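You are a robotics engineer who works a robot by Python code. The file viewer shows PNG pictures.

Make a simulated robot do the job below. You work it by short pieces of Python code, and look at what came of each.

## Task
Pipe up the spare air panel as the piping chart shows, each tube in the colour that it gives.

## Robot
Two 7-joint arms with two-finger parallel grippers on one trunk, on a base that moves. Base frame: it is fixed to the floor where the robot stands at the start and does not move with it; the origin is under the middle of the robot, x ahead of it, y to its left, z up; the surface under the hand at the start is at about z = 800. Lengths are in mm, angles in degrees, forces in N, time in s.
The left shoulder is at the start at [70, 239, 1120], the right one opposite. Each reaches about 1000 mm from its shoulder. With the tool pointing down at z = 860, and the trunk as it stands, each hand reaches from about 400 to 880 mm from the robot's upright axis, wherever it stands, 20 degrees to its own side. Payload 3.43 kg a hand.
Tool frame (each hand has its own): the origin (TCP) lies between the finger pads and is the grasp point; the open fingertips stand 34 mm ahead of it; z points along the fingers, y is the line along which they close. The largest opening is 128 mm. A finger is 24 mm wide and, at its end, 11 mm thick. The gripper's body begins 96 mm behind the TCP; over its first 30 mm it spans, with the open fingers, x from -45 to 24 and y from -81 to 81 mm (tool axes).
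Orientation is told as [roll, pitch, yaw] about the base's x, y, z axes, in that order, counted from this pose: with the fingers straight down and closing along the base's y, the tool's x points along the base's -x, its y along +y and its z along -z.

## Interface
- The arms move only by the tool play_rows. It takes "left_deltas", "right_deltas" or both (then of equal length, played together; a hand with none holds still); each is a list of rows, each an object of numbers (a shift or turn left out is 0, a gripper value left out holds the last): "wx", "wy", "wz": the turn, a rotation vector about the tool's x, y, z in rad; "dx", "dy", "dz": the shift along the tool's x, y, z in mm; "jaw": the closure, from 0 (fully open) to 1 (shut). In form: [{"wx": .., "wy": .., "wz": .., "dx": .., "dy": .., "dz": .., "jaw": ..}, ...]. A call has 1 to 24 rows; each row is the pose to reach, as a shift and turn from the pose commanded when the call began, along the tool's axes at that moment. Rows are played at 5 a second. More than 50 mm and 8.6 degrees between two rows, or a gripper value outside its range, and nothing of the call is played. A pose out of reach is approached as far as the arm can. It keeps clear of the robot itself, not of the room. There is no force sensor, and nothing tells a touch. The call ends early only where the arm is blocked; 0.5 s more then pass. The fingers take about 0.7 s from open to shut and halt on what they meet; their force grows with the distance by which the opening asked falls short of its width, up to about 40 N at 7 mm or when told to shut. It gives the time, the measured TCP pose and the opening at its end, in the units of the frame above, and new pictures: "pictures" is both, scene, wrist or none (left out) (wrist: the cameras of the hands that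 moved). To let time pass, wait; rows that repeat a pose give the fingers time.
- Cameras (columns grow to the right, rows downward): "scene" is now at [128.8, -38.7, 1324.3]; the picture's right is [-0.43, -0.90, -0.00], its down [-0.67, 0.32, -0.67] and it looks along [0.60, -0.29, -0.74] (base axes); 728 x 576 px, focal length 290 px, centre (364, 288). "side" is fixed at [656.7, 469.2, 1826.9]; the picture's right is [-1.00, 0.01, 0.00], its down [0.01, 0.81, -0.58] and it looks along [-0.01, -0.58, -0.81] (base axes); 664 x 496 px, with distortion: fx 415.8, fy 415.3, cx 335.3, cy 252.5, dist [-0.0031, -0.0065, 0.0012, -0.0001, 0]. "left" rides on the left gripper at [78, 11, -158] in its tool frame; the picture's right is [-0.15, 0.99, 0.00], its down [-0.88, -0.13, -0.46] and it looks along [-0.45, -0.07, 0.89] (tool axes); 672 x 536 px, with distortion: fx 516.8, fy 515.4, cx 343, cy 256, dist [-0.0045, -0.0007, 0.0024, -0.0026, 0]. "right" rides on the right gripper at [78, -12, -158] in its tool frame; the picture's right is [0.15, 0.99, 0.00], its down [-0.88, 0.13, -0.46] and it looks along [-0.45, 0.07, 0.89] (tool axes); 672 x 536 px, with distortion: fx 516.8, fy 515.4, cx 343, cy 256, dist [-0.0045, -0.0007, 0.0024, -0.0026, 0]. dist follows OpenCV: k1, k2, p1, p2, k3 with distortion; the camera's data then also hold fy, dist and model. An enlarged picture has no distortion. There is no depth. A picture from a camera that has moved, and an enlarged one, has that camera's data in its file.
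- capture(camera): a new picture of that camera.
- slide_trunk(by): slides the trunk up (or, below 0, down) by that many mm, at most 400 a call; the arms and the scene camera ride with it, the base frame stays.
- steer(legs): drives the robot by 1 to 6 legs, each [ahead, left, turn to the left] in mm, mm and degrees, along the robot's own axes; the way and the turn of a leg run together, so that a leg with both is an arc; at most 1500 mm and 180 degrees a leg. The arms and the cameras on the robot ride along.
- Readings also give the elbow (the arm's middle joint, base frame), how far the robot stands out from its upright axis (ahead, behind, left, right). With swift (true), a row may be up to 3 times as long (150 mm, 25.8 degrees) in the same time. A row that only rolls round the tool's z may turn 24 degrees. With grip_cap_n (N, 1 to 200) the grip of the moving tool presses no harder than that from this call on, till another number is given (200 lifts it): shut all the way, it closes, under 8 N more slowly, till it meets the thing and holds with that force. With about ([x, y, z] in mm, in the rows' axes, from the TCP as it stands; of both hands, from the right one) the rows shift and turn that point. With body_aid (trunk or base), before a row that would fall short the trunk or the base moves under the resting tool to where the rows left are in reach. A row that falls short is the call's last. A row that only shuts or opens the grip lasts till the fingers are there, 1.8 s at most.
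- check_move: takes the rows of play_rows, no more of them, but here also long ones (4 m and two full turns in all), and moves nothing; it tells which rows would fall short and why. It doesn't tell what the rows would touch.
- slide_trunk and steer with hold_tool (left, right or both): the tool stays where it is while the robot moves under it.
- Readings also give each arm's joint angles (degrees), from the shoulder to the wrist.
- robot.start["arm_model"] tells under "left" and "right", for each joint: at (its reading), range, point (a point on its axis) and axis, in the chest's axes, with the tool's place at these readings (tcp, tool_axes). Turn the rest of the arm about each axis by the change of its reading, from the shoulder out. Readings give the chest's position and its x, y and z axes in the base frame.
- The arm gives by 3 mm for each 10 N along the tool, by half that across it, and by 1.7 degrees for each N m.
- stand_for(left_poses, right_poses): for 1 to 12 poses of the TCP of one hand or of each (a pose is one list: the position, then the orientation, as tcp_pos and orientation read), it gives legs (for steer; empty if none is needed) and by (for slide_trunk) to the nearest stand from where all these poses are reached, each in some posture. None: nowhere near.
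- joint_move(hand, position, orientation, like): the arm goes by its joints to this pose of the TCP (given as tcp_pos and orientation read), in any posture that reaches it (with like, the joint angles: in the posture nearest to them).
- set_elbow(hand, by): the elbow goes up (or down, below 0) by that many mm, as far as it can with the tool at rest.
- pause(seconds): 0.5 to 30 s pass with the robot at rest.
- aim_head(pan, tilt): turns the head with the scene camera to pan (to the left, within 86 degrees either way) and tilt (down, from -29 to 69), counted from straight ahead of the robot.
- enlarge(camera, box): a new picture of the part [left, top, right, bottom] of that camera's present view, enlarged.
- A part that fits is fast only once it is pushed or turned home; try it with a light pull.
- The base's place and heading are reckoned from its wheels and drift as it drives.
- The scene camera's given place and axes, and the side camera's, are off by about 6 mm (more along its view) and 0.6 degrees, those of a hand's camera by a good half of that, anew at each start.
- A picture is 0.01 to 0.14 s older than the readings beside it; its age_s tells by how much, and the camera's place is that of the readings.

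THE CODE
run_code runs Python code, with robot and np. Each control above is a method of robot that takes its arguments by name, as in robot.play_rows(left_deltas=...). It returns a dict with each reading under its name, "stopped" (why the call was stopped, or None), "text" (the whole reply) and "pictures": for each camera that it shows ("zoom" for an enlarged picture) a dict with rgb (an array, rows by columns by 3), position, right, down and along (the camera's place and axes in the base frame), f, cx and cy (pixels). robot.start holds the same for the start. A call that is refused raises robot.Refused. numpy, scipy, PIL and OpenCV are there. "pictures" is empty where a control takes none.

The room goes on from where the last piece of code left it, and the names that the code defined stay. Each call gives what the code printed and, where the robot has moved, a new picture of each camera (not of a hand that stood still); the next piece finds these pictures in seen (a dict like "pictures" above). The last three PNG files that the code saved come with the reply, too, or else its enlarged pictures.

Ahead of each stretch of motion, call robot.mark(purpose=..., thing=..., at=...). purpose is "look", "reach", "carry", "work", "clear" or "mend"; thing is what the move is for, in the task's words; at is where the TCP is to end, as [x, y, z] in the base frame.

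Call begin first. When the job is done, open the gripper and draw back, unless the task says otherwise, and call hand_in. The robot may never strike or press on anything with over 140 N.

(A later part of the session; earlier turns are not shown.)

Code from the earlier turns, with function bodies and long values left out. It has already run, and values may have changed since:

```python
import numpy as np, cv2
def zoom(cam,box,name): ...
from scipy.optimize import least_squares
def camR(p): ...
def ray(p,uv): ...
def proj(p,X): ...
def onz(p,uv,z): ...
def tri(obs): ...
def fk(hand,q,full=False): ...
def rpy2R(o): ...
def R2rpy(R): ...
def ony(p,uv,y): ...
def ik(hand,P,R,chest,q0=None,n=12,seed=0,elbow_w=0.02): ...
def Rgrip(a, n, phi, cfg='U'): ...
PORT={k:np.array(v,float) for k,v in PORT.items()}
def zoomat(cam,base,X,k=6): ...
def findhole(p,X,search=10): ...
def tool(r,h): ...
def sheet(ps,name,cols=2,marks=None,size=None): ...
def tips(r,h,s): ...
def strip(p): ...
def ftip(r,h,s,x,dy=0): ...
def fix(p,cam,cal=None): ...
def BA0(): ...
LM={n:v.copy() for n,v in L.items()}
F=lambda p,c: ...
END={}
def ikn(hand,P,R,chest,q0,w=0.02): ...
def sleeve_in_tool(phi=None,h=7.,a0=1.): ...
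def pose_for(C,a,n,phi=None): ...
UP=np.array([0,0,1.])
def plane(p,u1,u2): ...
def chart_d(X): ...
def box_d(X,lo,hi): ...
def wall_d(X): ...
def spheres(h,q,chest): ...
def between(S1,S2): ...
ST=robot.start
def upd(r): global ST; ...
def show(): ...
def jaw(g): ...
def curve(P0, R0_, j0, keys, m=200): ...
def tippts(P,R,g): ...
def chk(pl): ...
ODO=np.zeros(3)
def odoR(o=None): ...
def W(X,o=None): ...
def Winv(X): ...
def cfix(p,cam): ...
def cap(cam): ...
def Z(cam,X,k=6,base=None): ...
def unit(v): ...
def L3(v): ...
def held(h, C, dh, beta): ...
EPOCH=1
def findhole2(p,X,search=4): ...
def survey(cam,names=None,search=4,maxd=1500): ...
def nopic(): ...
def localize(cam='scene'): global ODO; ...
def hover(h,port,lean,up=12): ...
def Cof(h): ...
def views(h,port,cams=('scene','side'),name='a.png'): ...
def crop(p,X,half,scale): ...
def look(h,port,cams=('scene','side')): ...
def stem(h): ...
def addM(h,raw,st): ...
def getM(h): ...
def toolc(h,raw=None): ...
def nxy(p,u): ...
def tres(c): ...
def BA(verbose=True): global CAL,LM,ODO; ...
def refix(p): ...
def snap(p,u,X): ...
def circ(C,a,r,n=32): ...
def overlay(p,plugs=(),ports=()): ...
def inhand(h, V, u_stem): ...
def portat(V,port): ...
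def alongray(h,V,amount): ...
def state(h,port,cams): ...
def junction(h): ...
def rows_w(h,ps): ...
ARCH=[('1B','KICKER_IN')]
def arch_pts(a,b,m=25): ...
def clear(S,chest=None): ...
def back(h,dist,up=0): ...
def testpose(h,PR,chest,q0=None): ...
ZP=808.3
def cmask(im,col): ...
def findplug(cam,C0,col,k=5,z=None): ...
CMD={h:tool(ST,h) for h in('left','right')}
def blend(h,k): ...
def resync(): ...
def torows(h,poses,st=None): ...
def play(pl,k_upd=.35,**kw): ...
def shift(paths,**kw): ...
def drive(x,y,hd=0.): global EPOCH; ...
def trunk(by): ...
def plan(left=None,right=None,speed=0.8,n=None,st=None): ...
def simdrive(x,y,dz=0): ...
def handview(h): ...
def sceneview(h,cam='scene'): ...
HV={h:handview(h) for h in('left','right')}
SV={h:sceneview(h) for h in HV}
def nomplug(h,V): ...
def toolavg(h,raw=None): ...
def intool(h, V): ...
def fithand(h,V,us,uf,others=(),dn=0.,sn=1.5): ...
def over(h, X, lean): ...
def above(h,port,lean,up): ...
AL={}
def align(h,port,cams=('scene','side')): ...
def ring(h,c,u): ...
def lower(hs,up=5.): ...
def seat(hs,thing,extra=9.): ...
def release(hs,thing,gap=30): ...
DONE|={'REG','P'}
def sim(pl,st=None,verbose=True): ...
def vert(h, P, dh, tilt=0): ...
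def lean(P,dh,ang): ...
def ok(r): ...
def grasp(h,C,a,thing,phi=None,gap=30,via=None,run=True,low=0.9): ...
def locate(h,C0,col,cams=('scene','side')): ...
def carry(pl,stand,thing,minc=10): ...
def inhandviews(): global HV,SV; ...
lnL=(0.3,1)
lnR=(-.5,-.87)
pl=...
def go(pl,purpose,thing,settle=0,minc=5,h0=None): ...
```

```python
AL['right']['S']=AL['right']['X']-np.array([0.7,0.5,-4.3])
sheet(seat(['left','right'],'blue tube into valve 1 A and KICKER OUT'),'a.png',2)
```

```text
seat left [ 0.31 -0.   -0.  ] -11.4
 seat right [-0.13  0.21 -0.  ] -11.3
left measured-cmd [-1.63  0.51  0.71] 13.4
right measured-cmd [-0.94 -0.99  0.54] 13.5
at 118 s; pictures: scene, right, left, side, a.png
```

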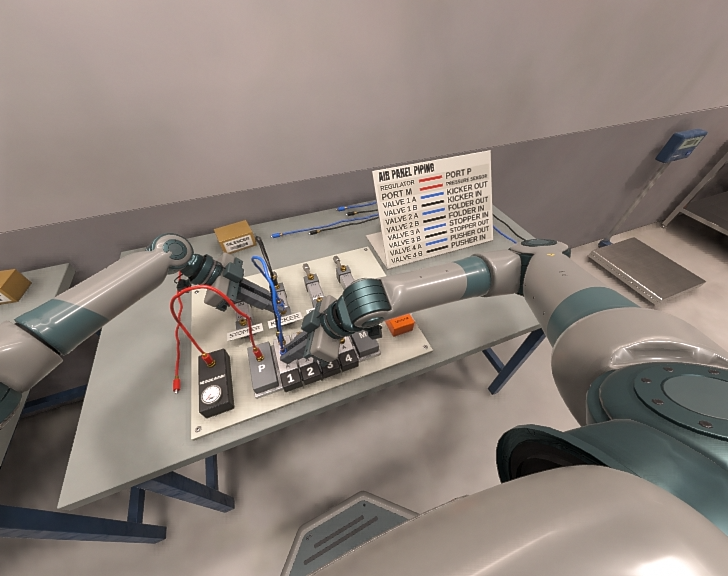

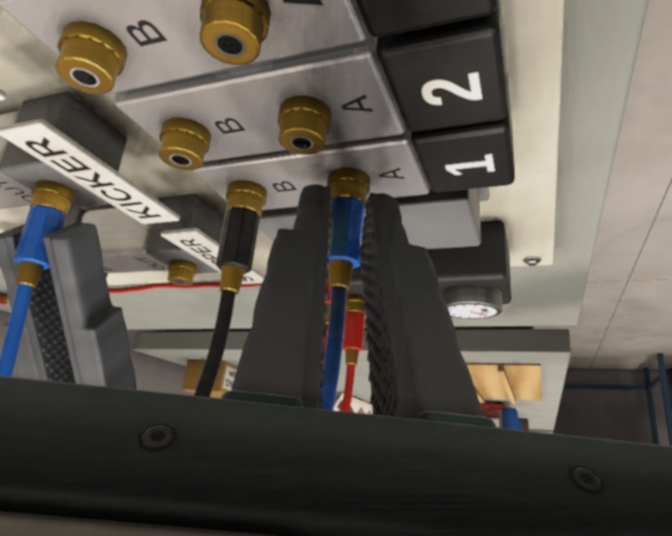

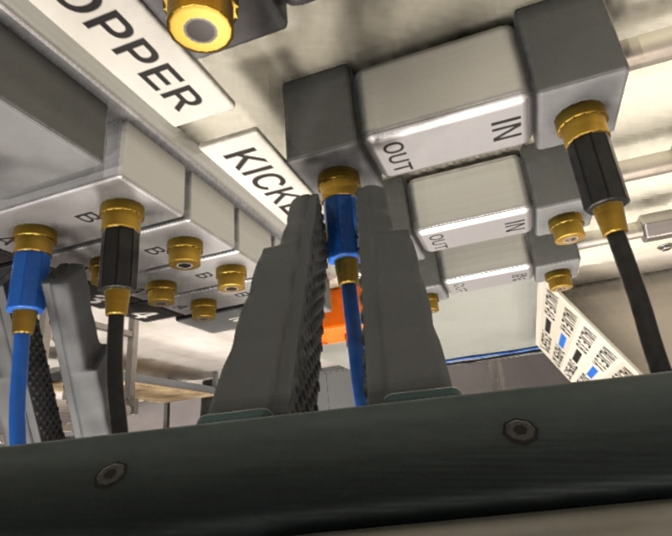

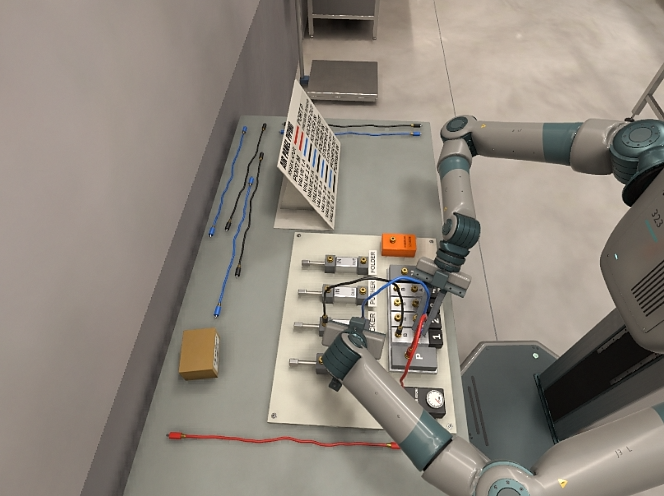

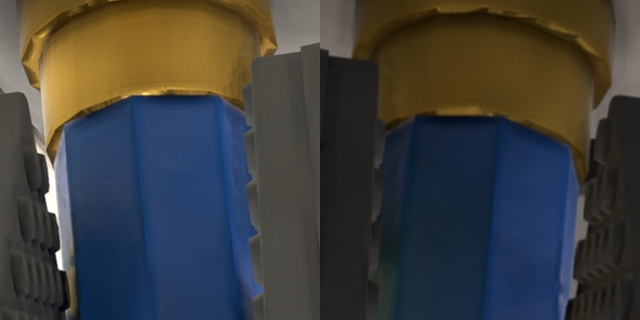

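```python
js=release(['left','right'],'blue tube'); sheet(js,'a.png',2)
DONE|={'1A','KICKER_OUT'}; ARCH.append(('1A','KICKER_OUT'))
dK=unit(END['black2'][1]-END['black2'][0])
for phi in(40,46):
    for ch in [(240,-360,1250),(270,-300,1250),(280,-360,1300)]: testpose('left',pose_for(END['black2'][1],dK,UP,phi),ch)
```

```text
left [ 240. -360. 1250.] err 0.0 [  75.   -4. -112.   46.   63. -105.  -37.] elb [ 713. -181. 1127.] {'chart': 21, 'wall': 62, 'table': 56}
left [ 270. -300. 1250.] err 0.0 [  74.  -10. -112.   45.   64. -108.  -33.] elb [ 734. -160. 1122.] {'chart': 30, 'wall': 62, 'table': 56}
left [ 280. -360. 1300.] err 0.0 [  71.   -3. -114.   52.   63. -104.  -30.] elb [ 746. -169. 1150.] {'chart': 28, 'wall': 62, 'table': 56}
left [ 240. -360. 1250.] err 0.0 [  77.   -1. -112.   52.   67. -101.  -35.] elb [ 722. -153. 1144.] {'chart': 33, 'wall': 62, 'table': 68}
left [ 270. -300. 1250.] err 0.0 [  75.   -5. -108.   53.   65. -106.  -31.] elb [ 744. -128. 1132.] {'chart': 44, 'wall': 62, 'table': 68}
left [ 280. -360. 1300.] err 0.0 [  73.    1. -114.   58.   66. -100.  -28.] elb [ 754. -141. 1166.] {'chart': 42, 'wall': 62, 'table': 68}
at 118 s; pictures: scene, right, left, side, a.png
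```

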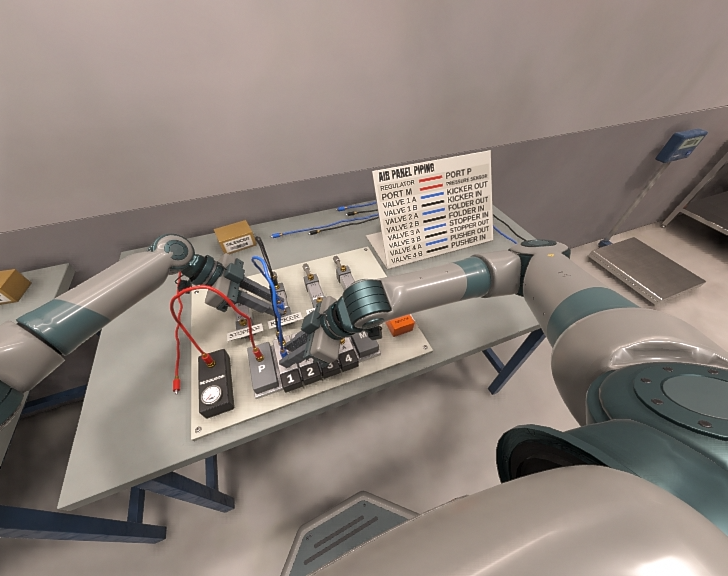

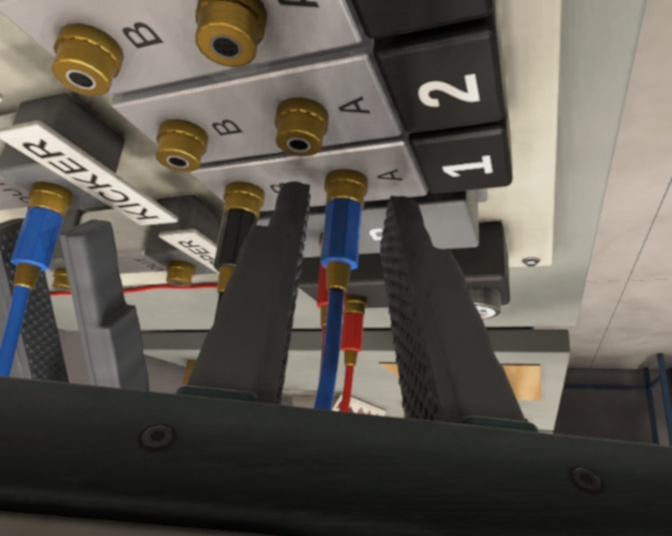

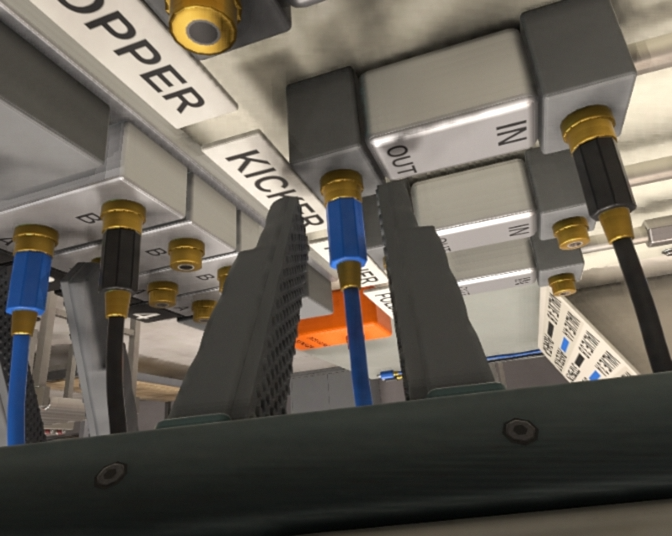

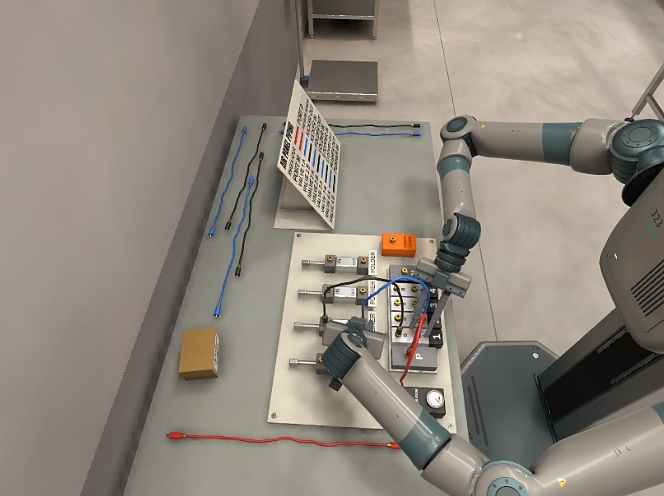

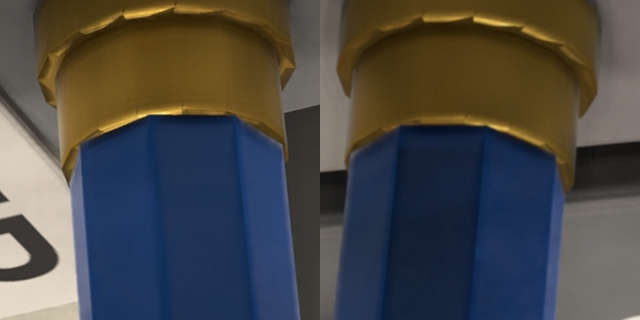

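```python
def predrive(P,stand): b=ST['robot x, y, heading']; return np.array(P,float)-[stand[0]-b[0],stand[1]-b[1],0]
A=(250,-330)
pl=plan(left=[(*back('left',55),jaw(34)),(*lean([625,130,985],(.2,1),25),None),(*vert('left',predrive([932,-215,1000],A),dK,10),None)],
        right=[(*back('right',50),jaw(34)),(*lean([440,-90,1010],(-.4,-.9),25),None),(*vert('right',predrive([905,-600,1140],A),-dK,0),None)])
go(pl,'clear','blue tube')
def approach(stand,thing,h='left',minc=10):
    assert simdrive(*stand)>minc
    b=ST['robot x, y, heading']; robot.mark(purpose='reach',thing=thing,at=L3(CMD[h][0]+[stand[0]-b[0],stand[1]-b[1],0])); drive(*stand); localize()
approach(A,'black tube'); show()
CL,aL,os_=locate('left',W(END['black2'][1]),'black'); sheet(os_,'a.png',3)
```

```text
sim left 13 {'tip_panel': (9.0, 0), 'f_1A': (15.0, 0), 'REG': (33.0, 0)} [ 92.  19. -97.  80.  88. -92. -32.]
 sim right 13 {'tip_panel': (7.0, 0), 'f_1B': (31.0, 0), 'f_1A': (15.0, 0)} [  98.   41.  -85.   89.   96. -100.  -39.]
 check: every row is in reach
  left err [-0.6 -0.3 -0.6] 0.29 gap 33.6
  right err [ 0.6  1.  -1.6] 0.14 gap 33.3
 drive {('left', '1B'): 11, ('left', 'REG'): 39, ('left', '1A'): 49, ('right', 'chart'): 33}
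 base [261.1, -335.1, 0.8]
 odo [ 2.95 -9.25  0.13] n 1 res max 0.0 med 0.0
left [ 942.2 -221.3  999.4] [ -0.2  10.  -92.6] gap 33.6 q [ 92.  19. -97.  81.  88. -93. -32.] elb [ 743.   16. 1267.]
right [ 921.4 -604.2 1138.7] [ 0.  -0.1 87.5] gap 33.3 q [  98.   41.  -84.   89.   96. -101.  -38.] elb [ 675. -836. 1308.]
base [261.1, -335.1, 0.8] chest [267.0, -341.9, 1255.1] t 125.7
  left plug [ 937.59 -214.52  808.3 ] a [0.14 0.99 0.  ] d 18.2 area 489 off [ 0.65 -2.87  0.3 ]
  scene plug [ 929.46 -214.94  808.3 ] a [-0.31  0.95  0.  ] d 16.3 area 348 off [-8.14 -0.42  0.  ]
  side plug [ 976.85 -351.77  808.3 ] a [ 0.33 -0.94  0.  ] d 126.2 area 428 off [  39.26 -137.25    0.  ]
at 126 s; pictures: scene, right, left, side, a.png
```

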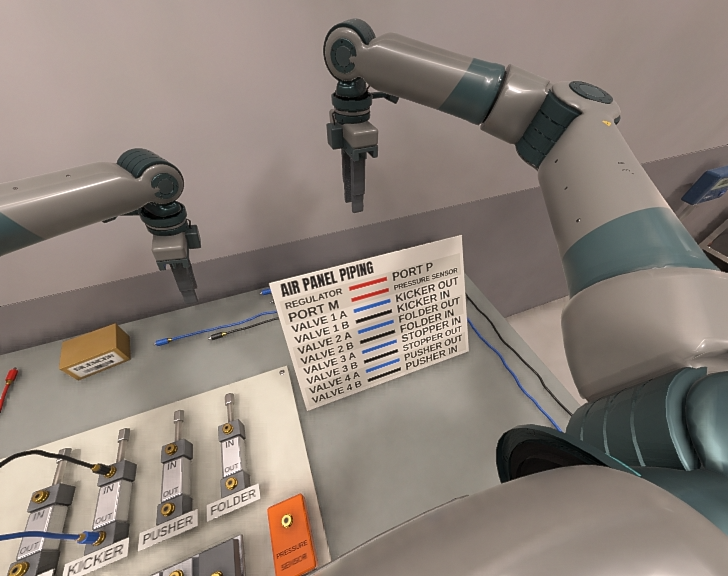

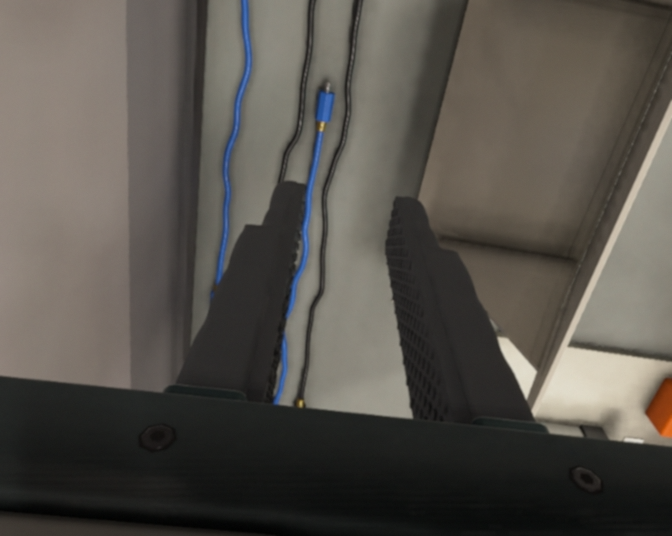

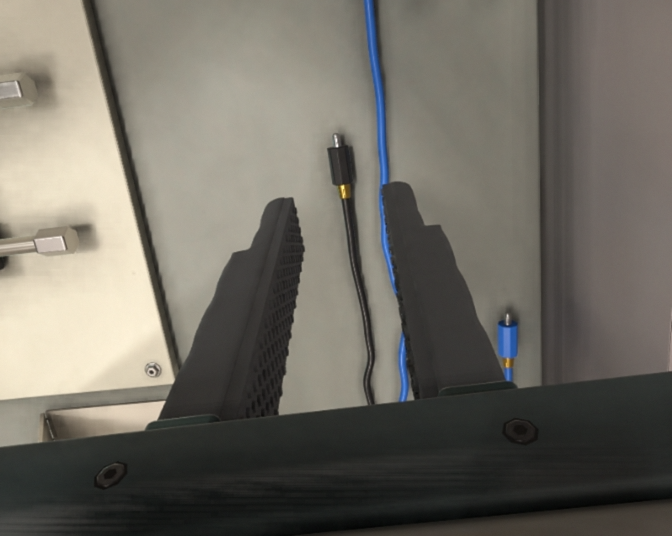

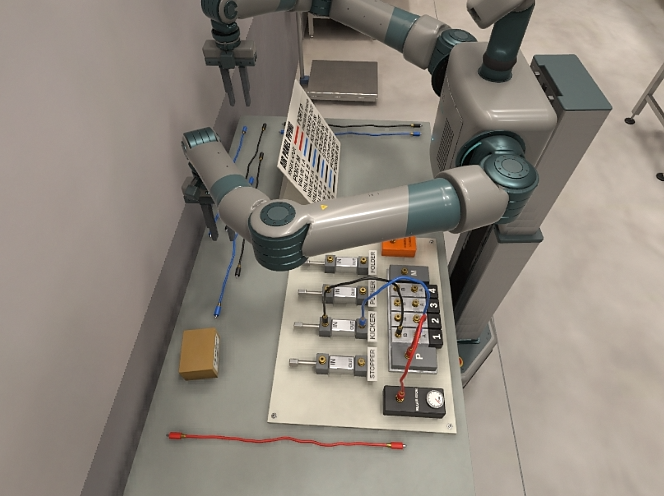

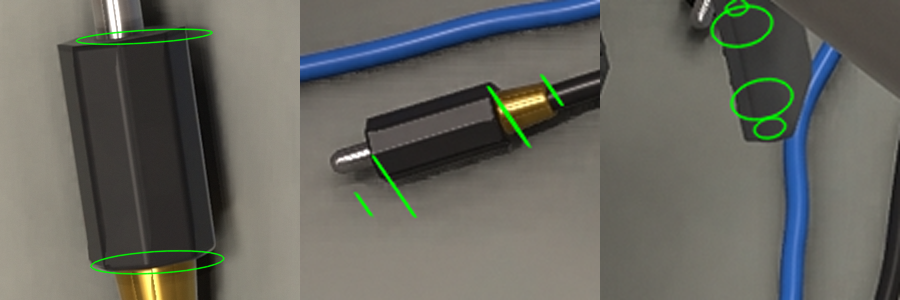

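```python
v=os_[0]; t_=onz(v,(121.5,37),ZP); b_=onz(v,(151.5,256),ZP); CL=(t_+b_)/2; aL=unit(onz(v,(120,5),ZP)-onz(v,(157,295),ZP)); print(CL,aL,unit(t_-b_),np.linalg.norm(t_-b_))
ps=[]
for n in ['PUSHER_OUT','PUSHER_IN','FOLDER_IN','SENSOR']:
    X=W(LM[n]); p=Z('scene',X); print(n,findhole2(p,X,18)); ps.append(overlay(crop(p,X,100,1.5),ports=[X]))
sheet(ps,'a.png',4)
```

```text
[ 936.08 -213.95  808.3 ] [0.07 1.   0.  ] [0.06 1.   0.  ] 25.42124772977791
PUSHER_OUT (np.float64(1.0545249805514572), array([362.93, 286.73]), np.float64(0.9498451541494599))
PUSHER_IN (np.float64(0.2918832018494615), array([362.62, 289.73]), np.float64(0.9685186444890655))
FOLDER_IN (np.float64(0.07658324887732898), array([363.99, 285.57]), np.float64(0.9837306898447984))
SENSOR (np.float64(1.9728566162373504), array([361.66, 290.05]), np.float64(0.9487410923854801))
at 126 s; pictures: a.png
```

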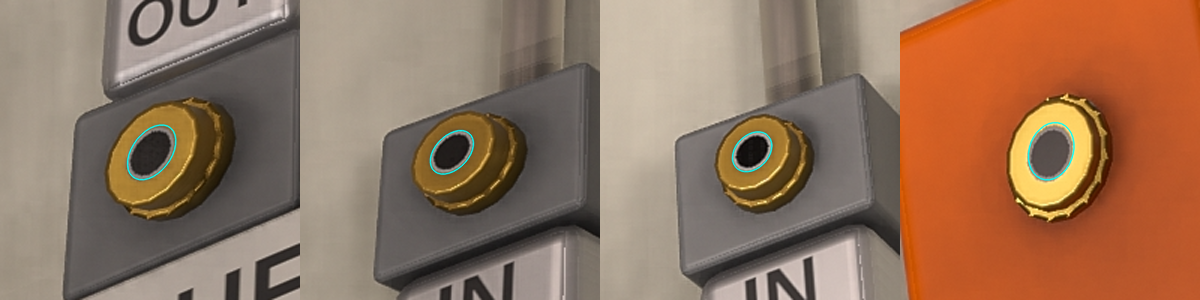

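```python
def localize(cam='scene'):
    global ODO
    b=cap(cam); H_,W_=b['rgb'].shape[:2]; ob=[]; bb=cfix(b,cam); zs=[]
    for n in [n for n in PORT if n not in DONE]:
        X=W(LM[n]); u=proj(bb,X)
        if 10<u[0]<W_-10 and 10<u[1]<H_-10: zs.append((n,Z(cam,X,base=b)))
    for search in(30,4):
        ob=[(n,p,f[1]) for n,p in zs for f in [findhole2(p,W(LM[n]),search)] if f is not None]
        if not ob: print('no ports seen'); return
        A_=np.array([LM[n] for n,p,u in ob]); B=np.array([onz(p,u,LM[n][2]) for n,p,u in ob]); o0=ODO.copy()
        if search==30: o0[:2]+=np.median(B-W(A_),0)[:2]
        s=least_squares(lambda o:np.r_[(W(A_,o)-B)[:,:2].ravel(),(o[2]-o0[2])*.3],o0,loss='cauchy',f_scale=.5); ODO=s.x
    print(' odo',s.x,'n',len(ob),'res max',np.abs(s.fun).max().round(2))
localize()
grasp('left',CL,aL,'black tube',phi=44,gap=27,via=[(*pose_for(CL+UP*75,aL,UP,52),jaw(28))]); j=junction('left')
pl=plan(left=[(*held('left',CL+[-2,8,24],aL,14),1),(*held('left',CL+[-12,60,72],aL,46),1)])
carry(pl,(190,-30),'black tube'); show(); sheet([j],'a.png')
```

```text
odo [ 3.06 -9.03  0.04] n 6 res max 0.14
 sim left 11 {'tipz': (800.4, 9), 'chart': (28.0, 8)} [  79.   -4. -119.   55.   73. -100.  -30.]
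 check: every row is in reach
  left err [ 1.87 -5.77 -0.45] 0.12 gap 27.5
  gap 13.2
  in tool: along 5.6 normal 1.72 side -1.13
 sim left 9 {'tipz': (805.0, 0), 'chart': (34.0, 0)} [ 83.  33. -97.  87.  85. -79. -39.]
 check: every row is in reach
  left err [ 1.09 -4.31 -0.36] 0.26 gap 13.5
 drive {('left', 'box'): 33, ('right', 'chart'): 52, ('right', 'wall'): 55}
 base [189.3, -34.4, 1.0]
 odo [ 2.58 -3.3  -0.05] n 14 res max 0.2
left [853.4 159.  909.9] [  0.   -0.2 -93.8] gap 13.5 q [ 84.  32. -98.  87.  86. -79. -39.] elb [ 630.  410. 1216.]
right [ 851.  -292.7 1138.7] [-0.2  0.  88. ] gap 33.3 q [  98.   41.  -84.   90.   96. -101.  -38.] elb [ 611. -526. 1306.]
base [189.3, -34.4, 1.0] chest [196.4, -33.9, 1259.2] t 134.4
at 134 s; pictures: scene, right, left, side, a.png
```

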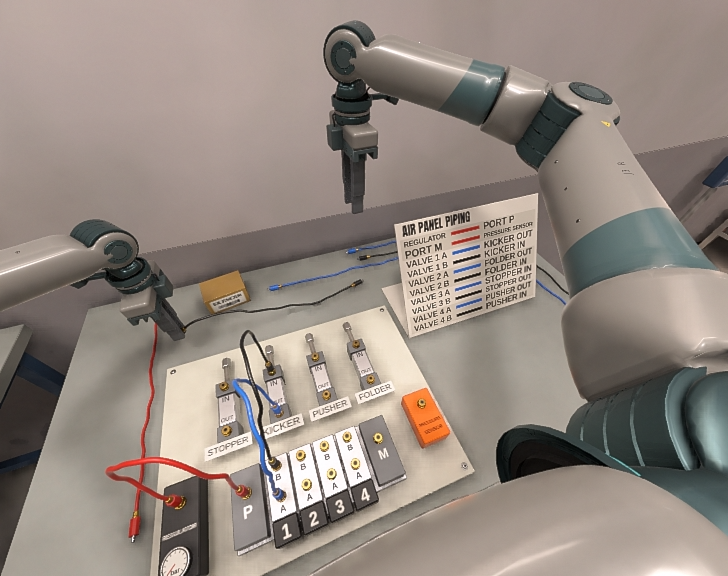

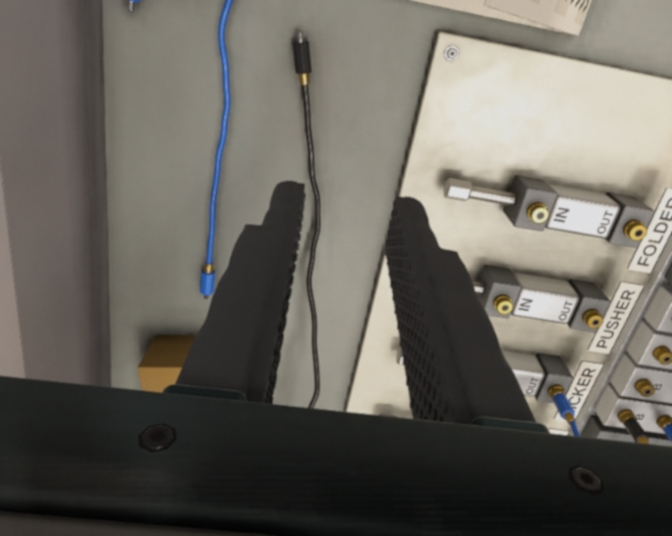

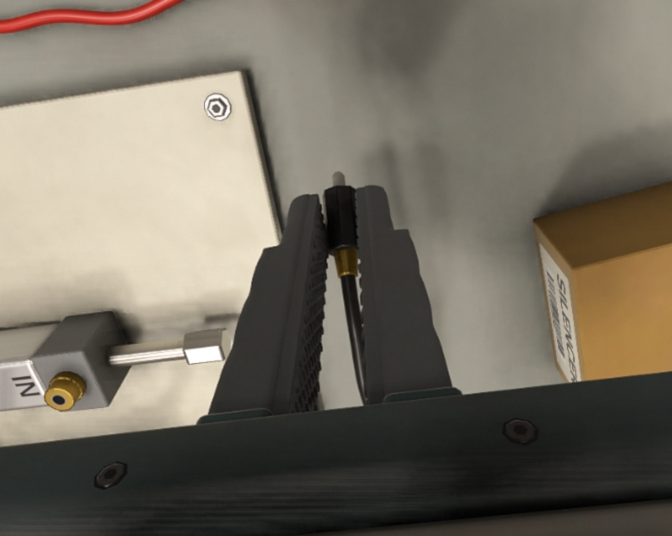

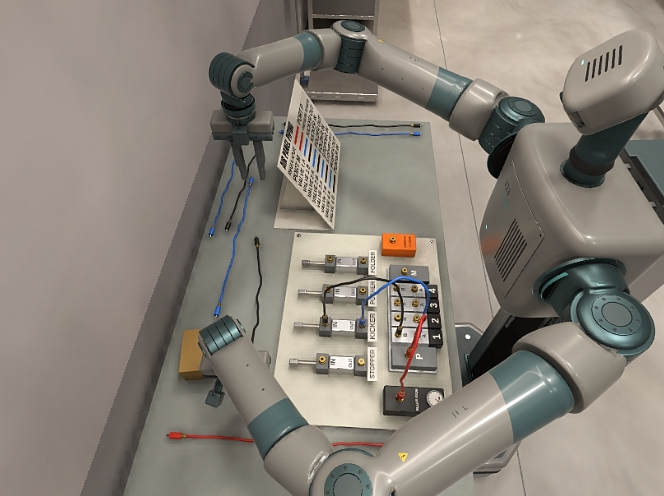

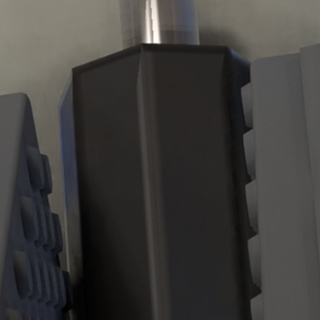

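```python
def drive(x,y,hd=0.):
    global EPOCH
    bx,by,th=ST['robot x, y, heading']; c,s=np.cos(np.radians(th)),np.sin(np.radians(th)); dx,dy=x-bx,y-by
    off={h:CMD[h][0]-toolavg(h)[0] for h in CMD}
    r=upd(robot.steer(legs=[[float(c*dx+s*dy),float(-s*dx+c*dy),float(hd-th) if abs(hd-th)>1.3 else 0.]])); EPOCH+=1
    for h in CMD: P,R=toolavg(h); CMD[h]=(P+0.6*np.clip(off[h],-2.5,2.5),R)
    if r.get('stopped'): resync(); raise RuntimeError(r['stopped'])
    print(' base',ST['robot x, y, heading'])
for h in CMD:
    P,R=toolavg(h); print(h,CMD[h][0]-P); CMD[h]=(P+0.3*np.clip(CMD[h][0]-P,-2.5,2.5),R)
C0=onz(cfix(seen['right'],'right'),(302,57),ZP)
PV=[crop(Z('right',C0),C0,200,1),crop(Z('scene',C0),C0,80,2.5)]; sheet(PV,'a.png',2)
```

```text
left [-0.4  -3.    0.25]
right [ 0.1  -2.37  0.5 ]
at 134 s; pictures: a.png
```

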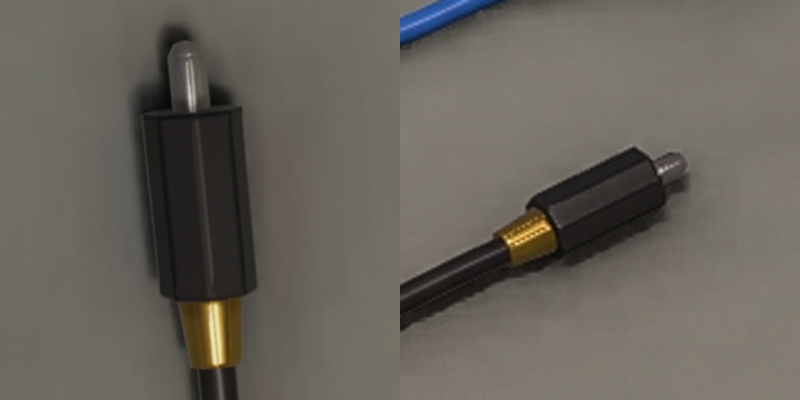

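```python
def manual(clicks):
    S_=[onz(v,a,ZP) for v,a,b in clicks]; F_=[onz(v,b,ZP) for v,a,b in clicks]
    for s_,f_ in zip(S_,F_): print('  ',s_,f_,np.linalg.norm(s_-f_).round(1),unit(s_-f_))
    s_,f_=np.mean(S_,0),np.mean(F_,0); a=unit(s_-f_); return (s_+f_)/2+1.5*a,a
CR,aR=manual([(PV[0],(186,58),(215,366)),(PV[1],(277,163),(103,252))]); print(CR,aR)
grasp('right',CR,aR,'black tube',phi=40,gap=30,via=[(*pose_for(CR+UP*170+[0,15,0],aR,UP,62),jaw(30)),(*pose_for(CR+UP*65,aR,UP,44),jaw(30))])
sheet([junction('right')],'b.png')
WS=(-70,-150)
pl=plan(left=[(*held('left',[850,135,940],aL,56),1),(*held('left',[770,40,1140],(-.3,1),90),1)],right=[(*held('right',CR+[0,14,55],aR,12),1),(*held('right',[905,-130,1110],(-.1,-1),90),1)]); sim(pl); chk(pl)
```

```text
[ 892.96 -338.36  808.3 ] [ 885.5  -295.77  808.3 ] 43.2 [ 0.17 -0.99  0.  ]
   [ 893.19 -337.89  808.3 ] [ 884.93 -294.7   808.3 ] 44.0 [ 0.19 -0.98  0.  ]
[ 889.42 -318.15  808.3 ] [ 0.18 -0.98  0.  ]
 sim right 14 {'tipz': (800.4, 12), 'panel': (26.0, 12)} [  79.   14. -119.   69.   60.  -97.  -35.]
 check: every row is in reach
  right err [1.07 0.14 0.65] 0.3 gap 30.6
  gap 13.7
  in tool: along 0.1 normal 0.39 side 0.54
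 sim left 16 {} [ 88.  50. -77. 118.  99. -58.  -6.]
 sim right 16 {'tipz': (813.1, 0), 'panel': (29.0, 0)} [ 84.  37. -72.  81. 109. -74. -42.]
 check: every row is in reach
at 138 s; pictures: scene, right, side, b.png
```

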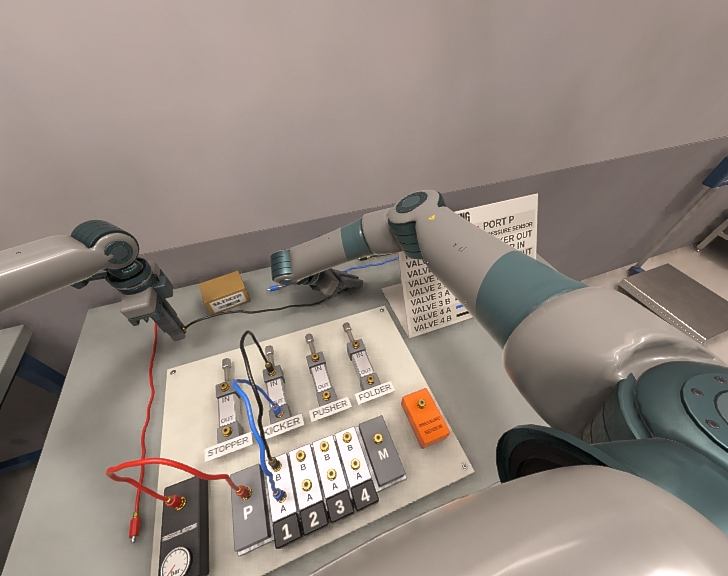

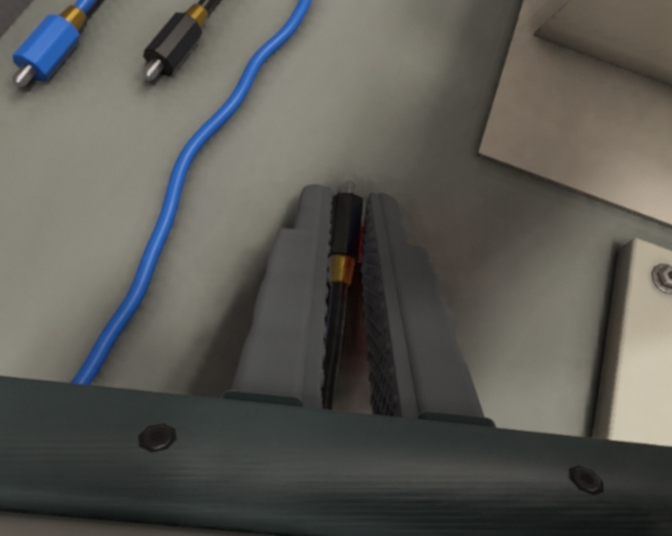

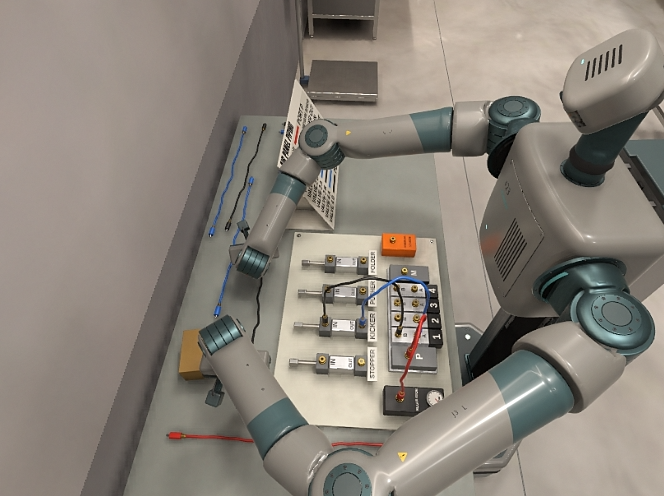

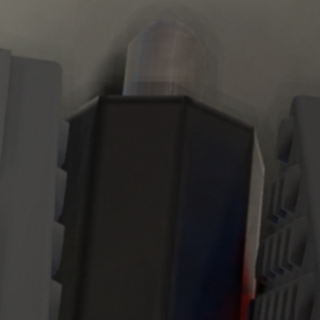

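```python
pl=plan(left=[(*held('left',[850,135,940],aL,56),1),(*held('left',[770,40,1155],(-.45,1),90),1)],right=[(*held('right',CR+[0,14,55],aR,12),1),(*held('right',[905,-130,1110],(-.1,-1),90),1)])
carry(pl,WS,'black tube'); inhandviews()
```

```text
sim left 16 {} [ 91.  50. -77. 122.  93. -58.   8.]
 sim right 16 {'tipz': (813.1, 0), 'panel': (29.0, 0)} [ 84.  37. -72.  81. 109. -74. -42.]
 check: every row is in reach
  left err [2.66 1.17 0.38] 0.45 gap 13.5
  right err [1.89 0.03 0.67] 0.19 gap 13.7
 drive {('left', '1B'): 49, ('left', '1A'): 51}
 base [-69.9, -145.2, 0.9]
 odo [-0.51 -6.39 -0.17] n 14 res max 0.1
at 145 s; pictures: scene, right, left, side, a.png
```

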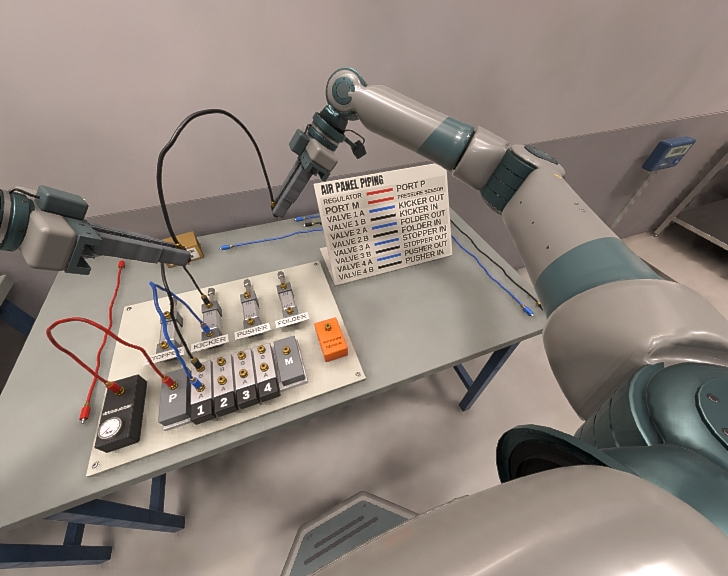

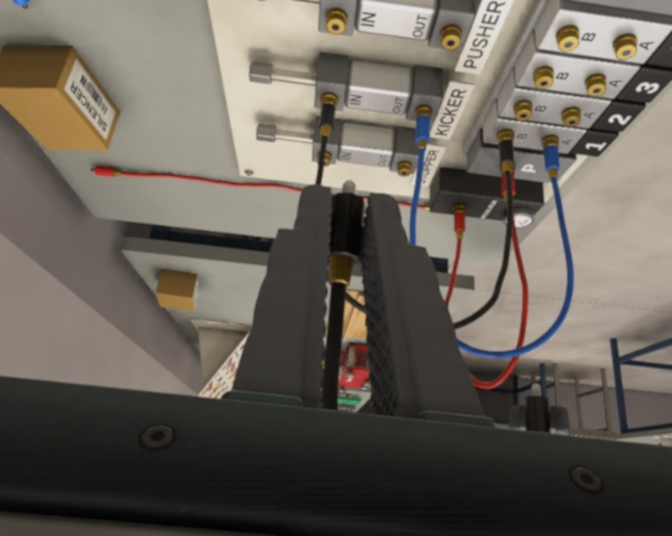

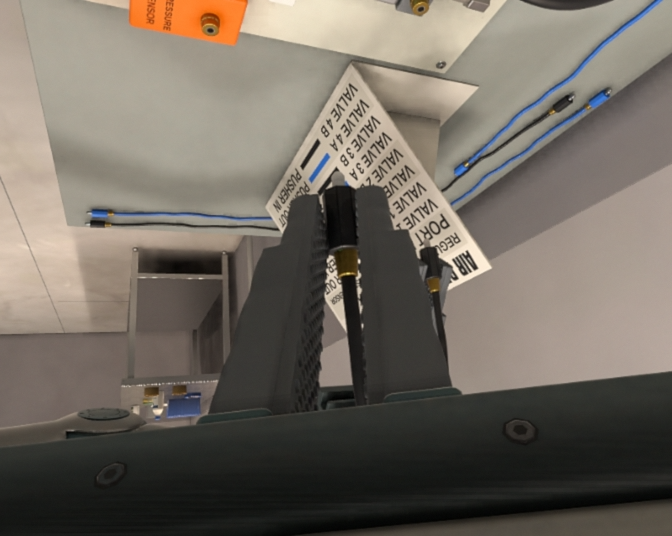

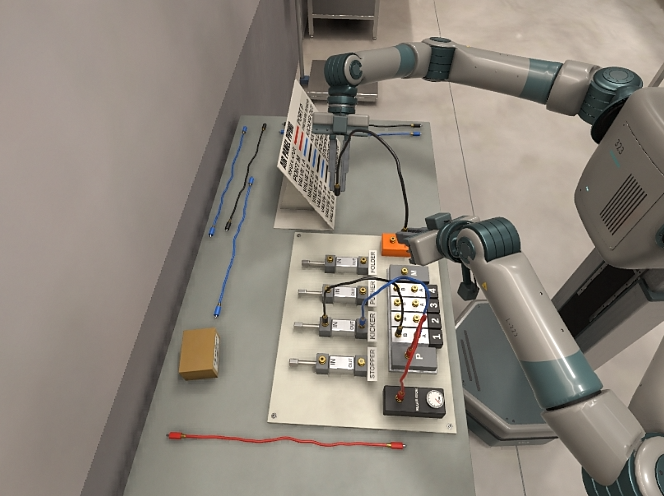

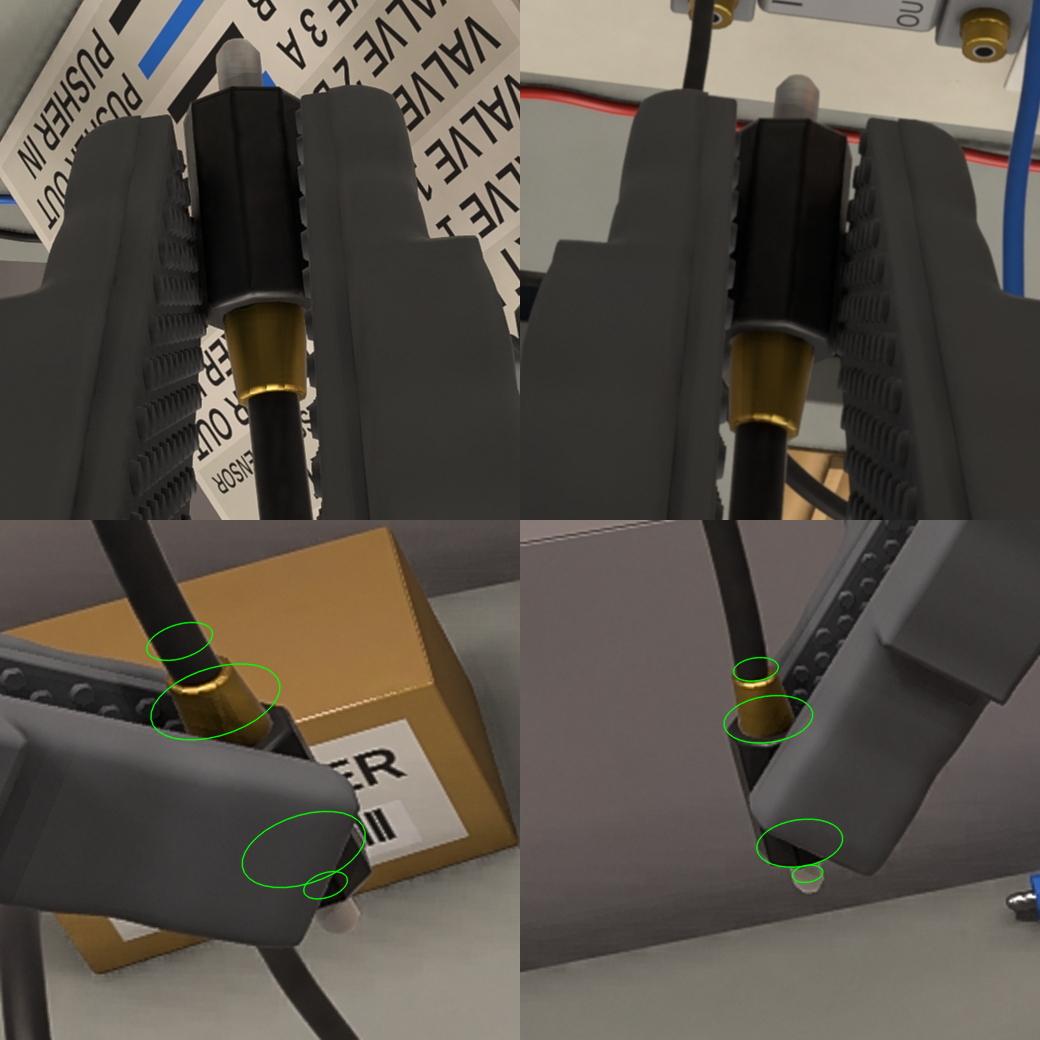

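```python
fithand('left',HV['left'],(238,58),(272,396),[(SV['left'],(337,393),(199,156))],dn=.7,sn=1.2)
fithand('right',HV['right'],(276.5,94),(244,427),[(SV['right'],(287,358),(237,158))],dn=0,sn=1.2)
lnL=(-.97,.22); lnR=(-.15,-1)
pl=plan(left=[(*over('left',[490,-130,1070],(-.85,.5)),1),(*above('left','4B',lnL,48),1),(*above('left','4B',lnL,12),1)],
        right=[(*over('right',[662,-170,1020],lnR),1),(*above('right','PUSHER_IN',lnR,48),1),(*above('right','PUSHER_IN',lnR,12),1)])
go(pl,'carry','black tube to valve 4 B and PUSHER IN')
sheet(align('left','4B')+align('right','PUSHER_IN'),'a.png',3)
```

```text
left along,side,normal [ 5.87 -0.03  1.36] yaw,pitch [0.64 1.1 ] pose off [ 0.73 -0.77  0.77] res 1.4
right along,side,normal [ 1.92 -0.12  0.61] yaw,pitch [-0.34  0.62] pose off [0.31 0.54 0.38] res 1.0
 sim left 12 {'lim': (5.0, 7), 'tip_panel': (21.0, 11)} [ 66.  27. -98. 131.  17. -92.  92.]
 sim right 12 {'tip_panel': (18.0, 11)} [ 68.  21. -74.  68.  96. -58. -45.]
 check: every row is in reach
  left err [ 3.08 -2.32 -0.99] 0.26 gap 13.5
  right err [-0.05 -1.12  1.57] 0.31 gap 13.7
left port-stem [ -3.84   1.47 -11.7 ] tilt [-0.21 -0.03] seen-vs-reading [0.72 1.09 0.64] port-cmd [ -1.02   0.85 -11.63]
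    scene ring at [153.  62.]
    side ring at [196. 101.]
right port-stem [ -0.73   1.3  -14.07] tilt [0.14 0.21] seen-vs-reading [ 0.78 -0.18 -0.18] port-cmd [ -0.03   0.33 -12.59]
    scene ring at [155.  66.]
    side ring at [196.  90.]
at 149 s; pictures: scene, right, left, side, a.png
```

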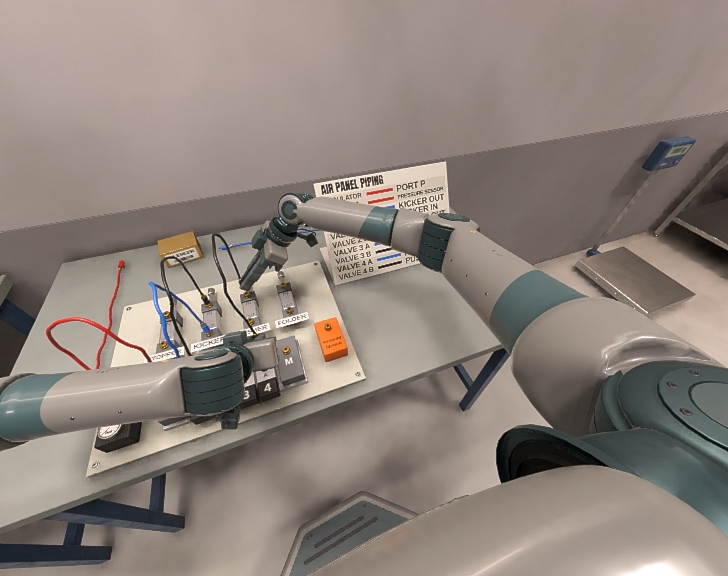

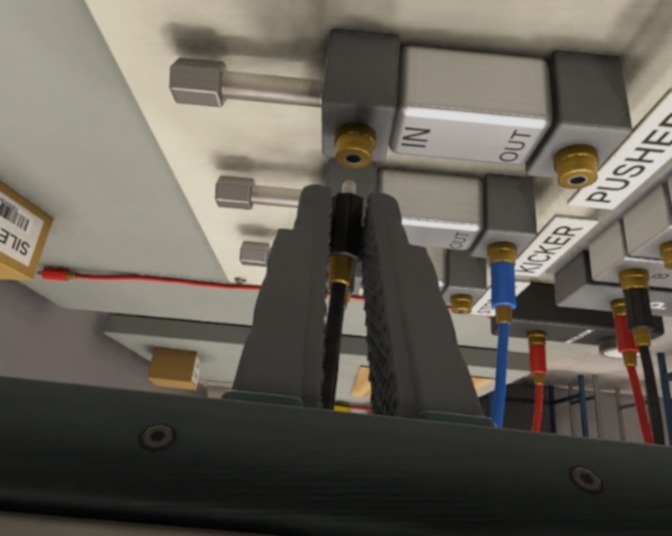

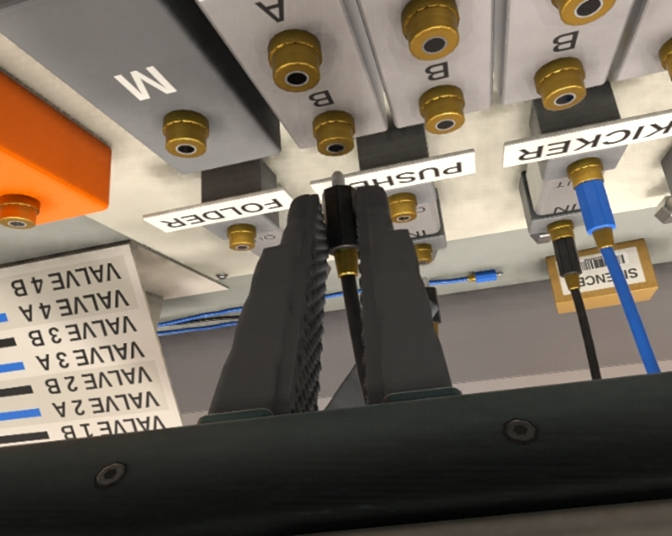

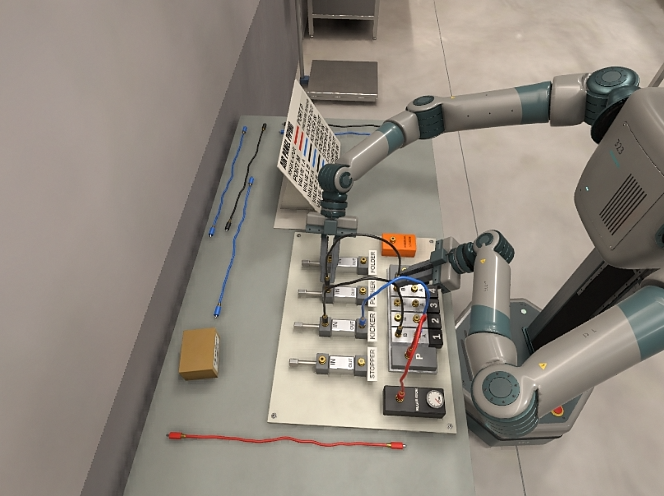

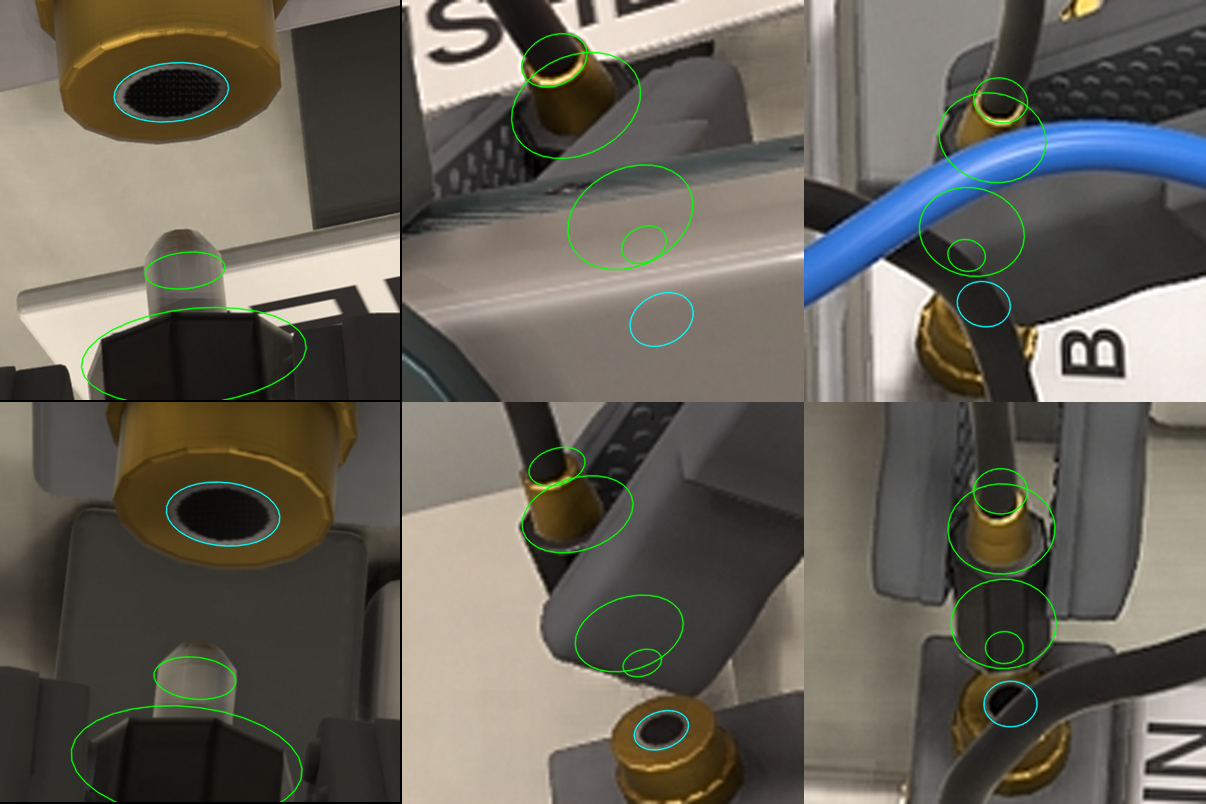

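```python
ring('left','side',(194,106)); ring('right','scene',(148,70))
lower(['left','right'])
sheet(align('left','4B',('side',))+align('right','PUSHER_IN',('scene',)),'a.png',4)
```

```text
left along ray 0.29 res [-0.01 -0.68] port-stem [ -4.09   1.54 -11.57]
right along ray 1.25 res [0.16 0.13] port-stem [ -0.82   0.22 -13.44]
 lower left [-2.64  1.22 -6.55]
 lower right [-0.45 -0.1  -7.8 ]
left port-stem [-0.58 -0.71 -5.79] tilt [-0.14 -0.03] seen-vs-reading [-0.08  0.61 -0.5 ] port-cmd [ 1.45 -0.32 -4.98]
    side ring at [215. 136.]
right port-stem [ 0.06 -0.54 -5.97] tilt [0.21 0.37] seen-vs-reading [-0.13 -0.6  -1.  ] port-cmd [ 0.36 -0.32 -4.36]
    scene ring at [161. 112.]
at 149 s; pictures: scene, right, left, side, a.png
```

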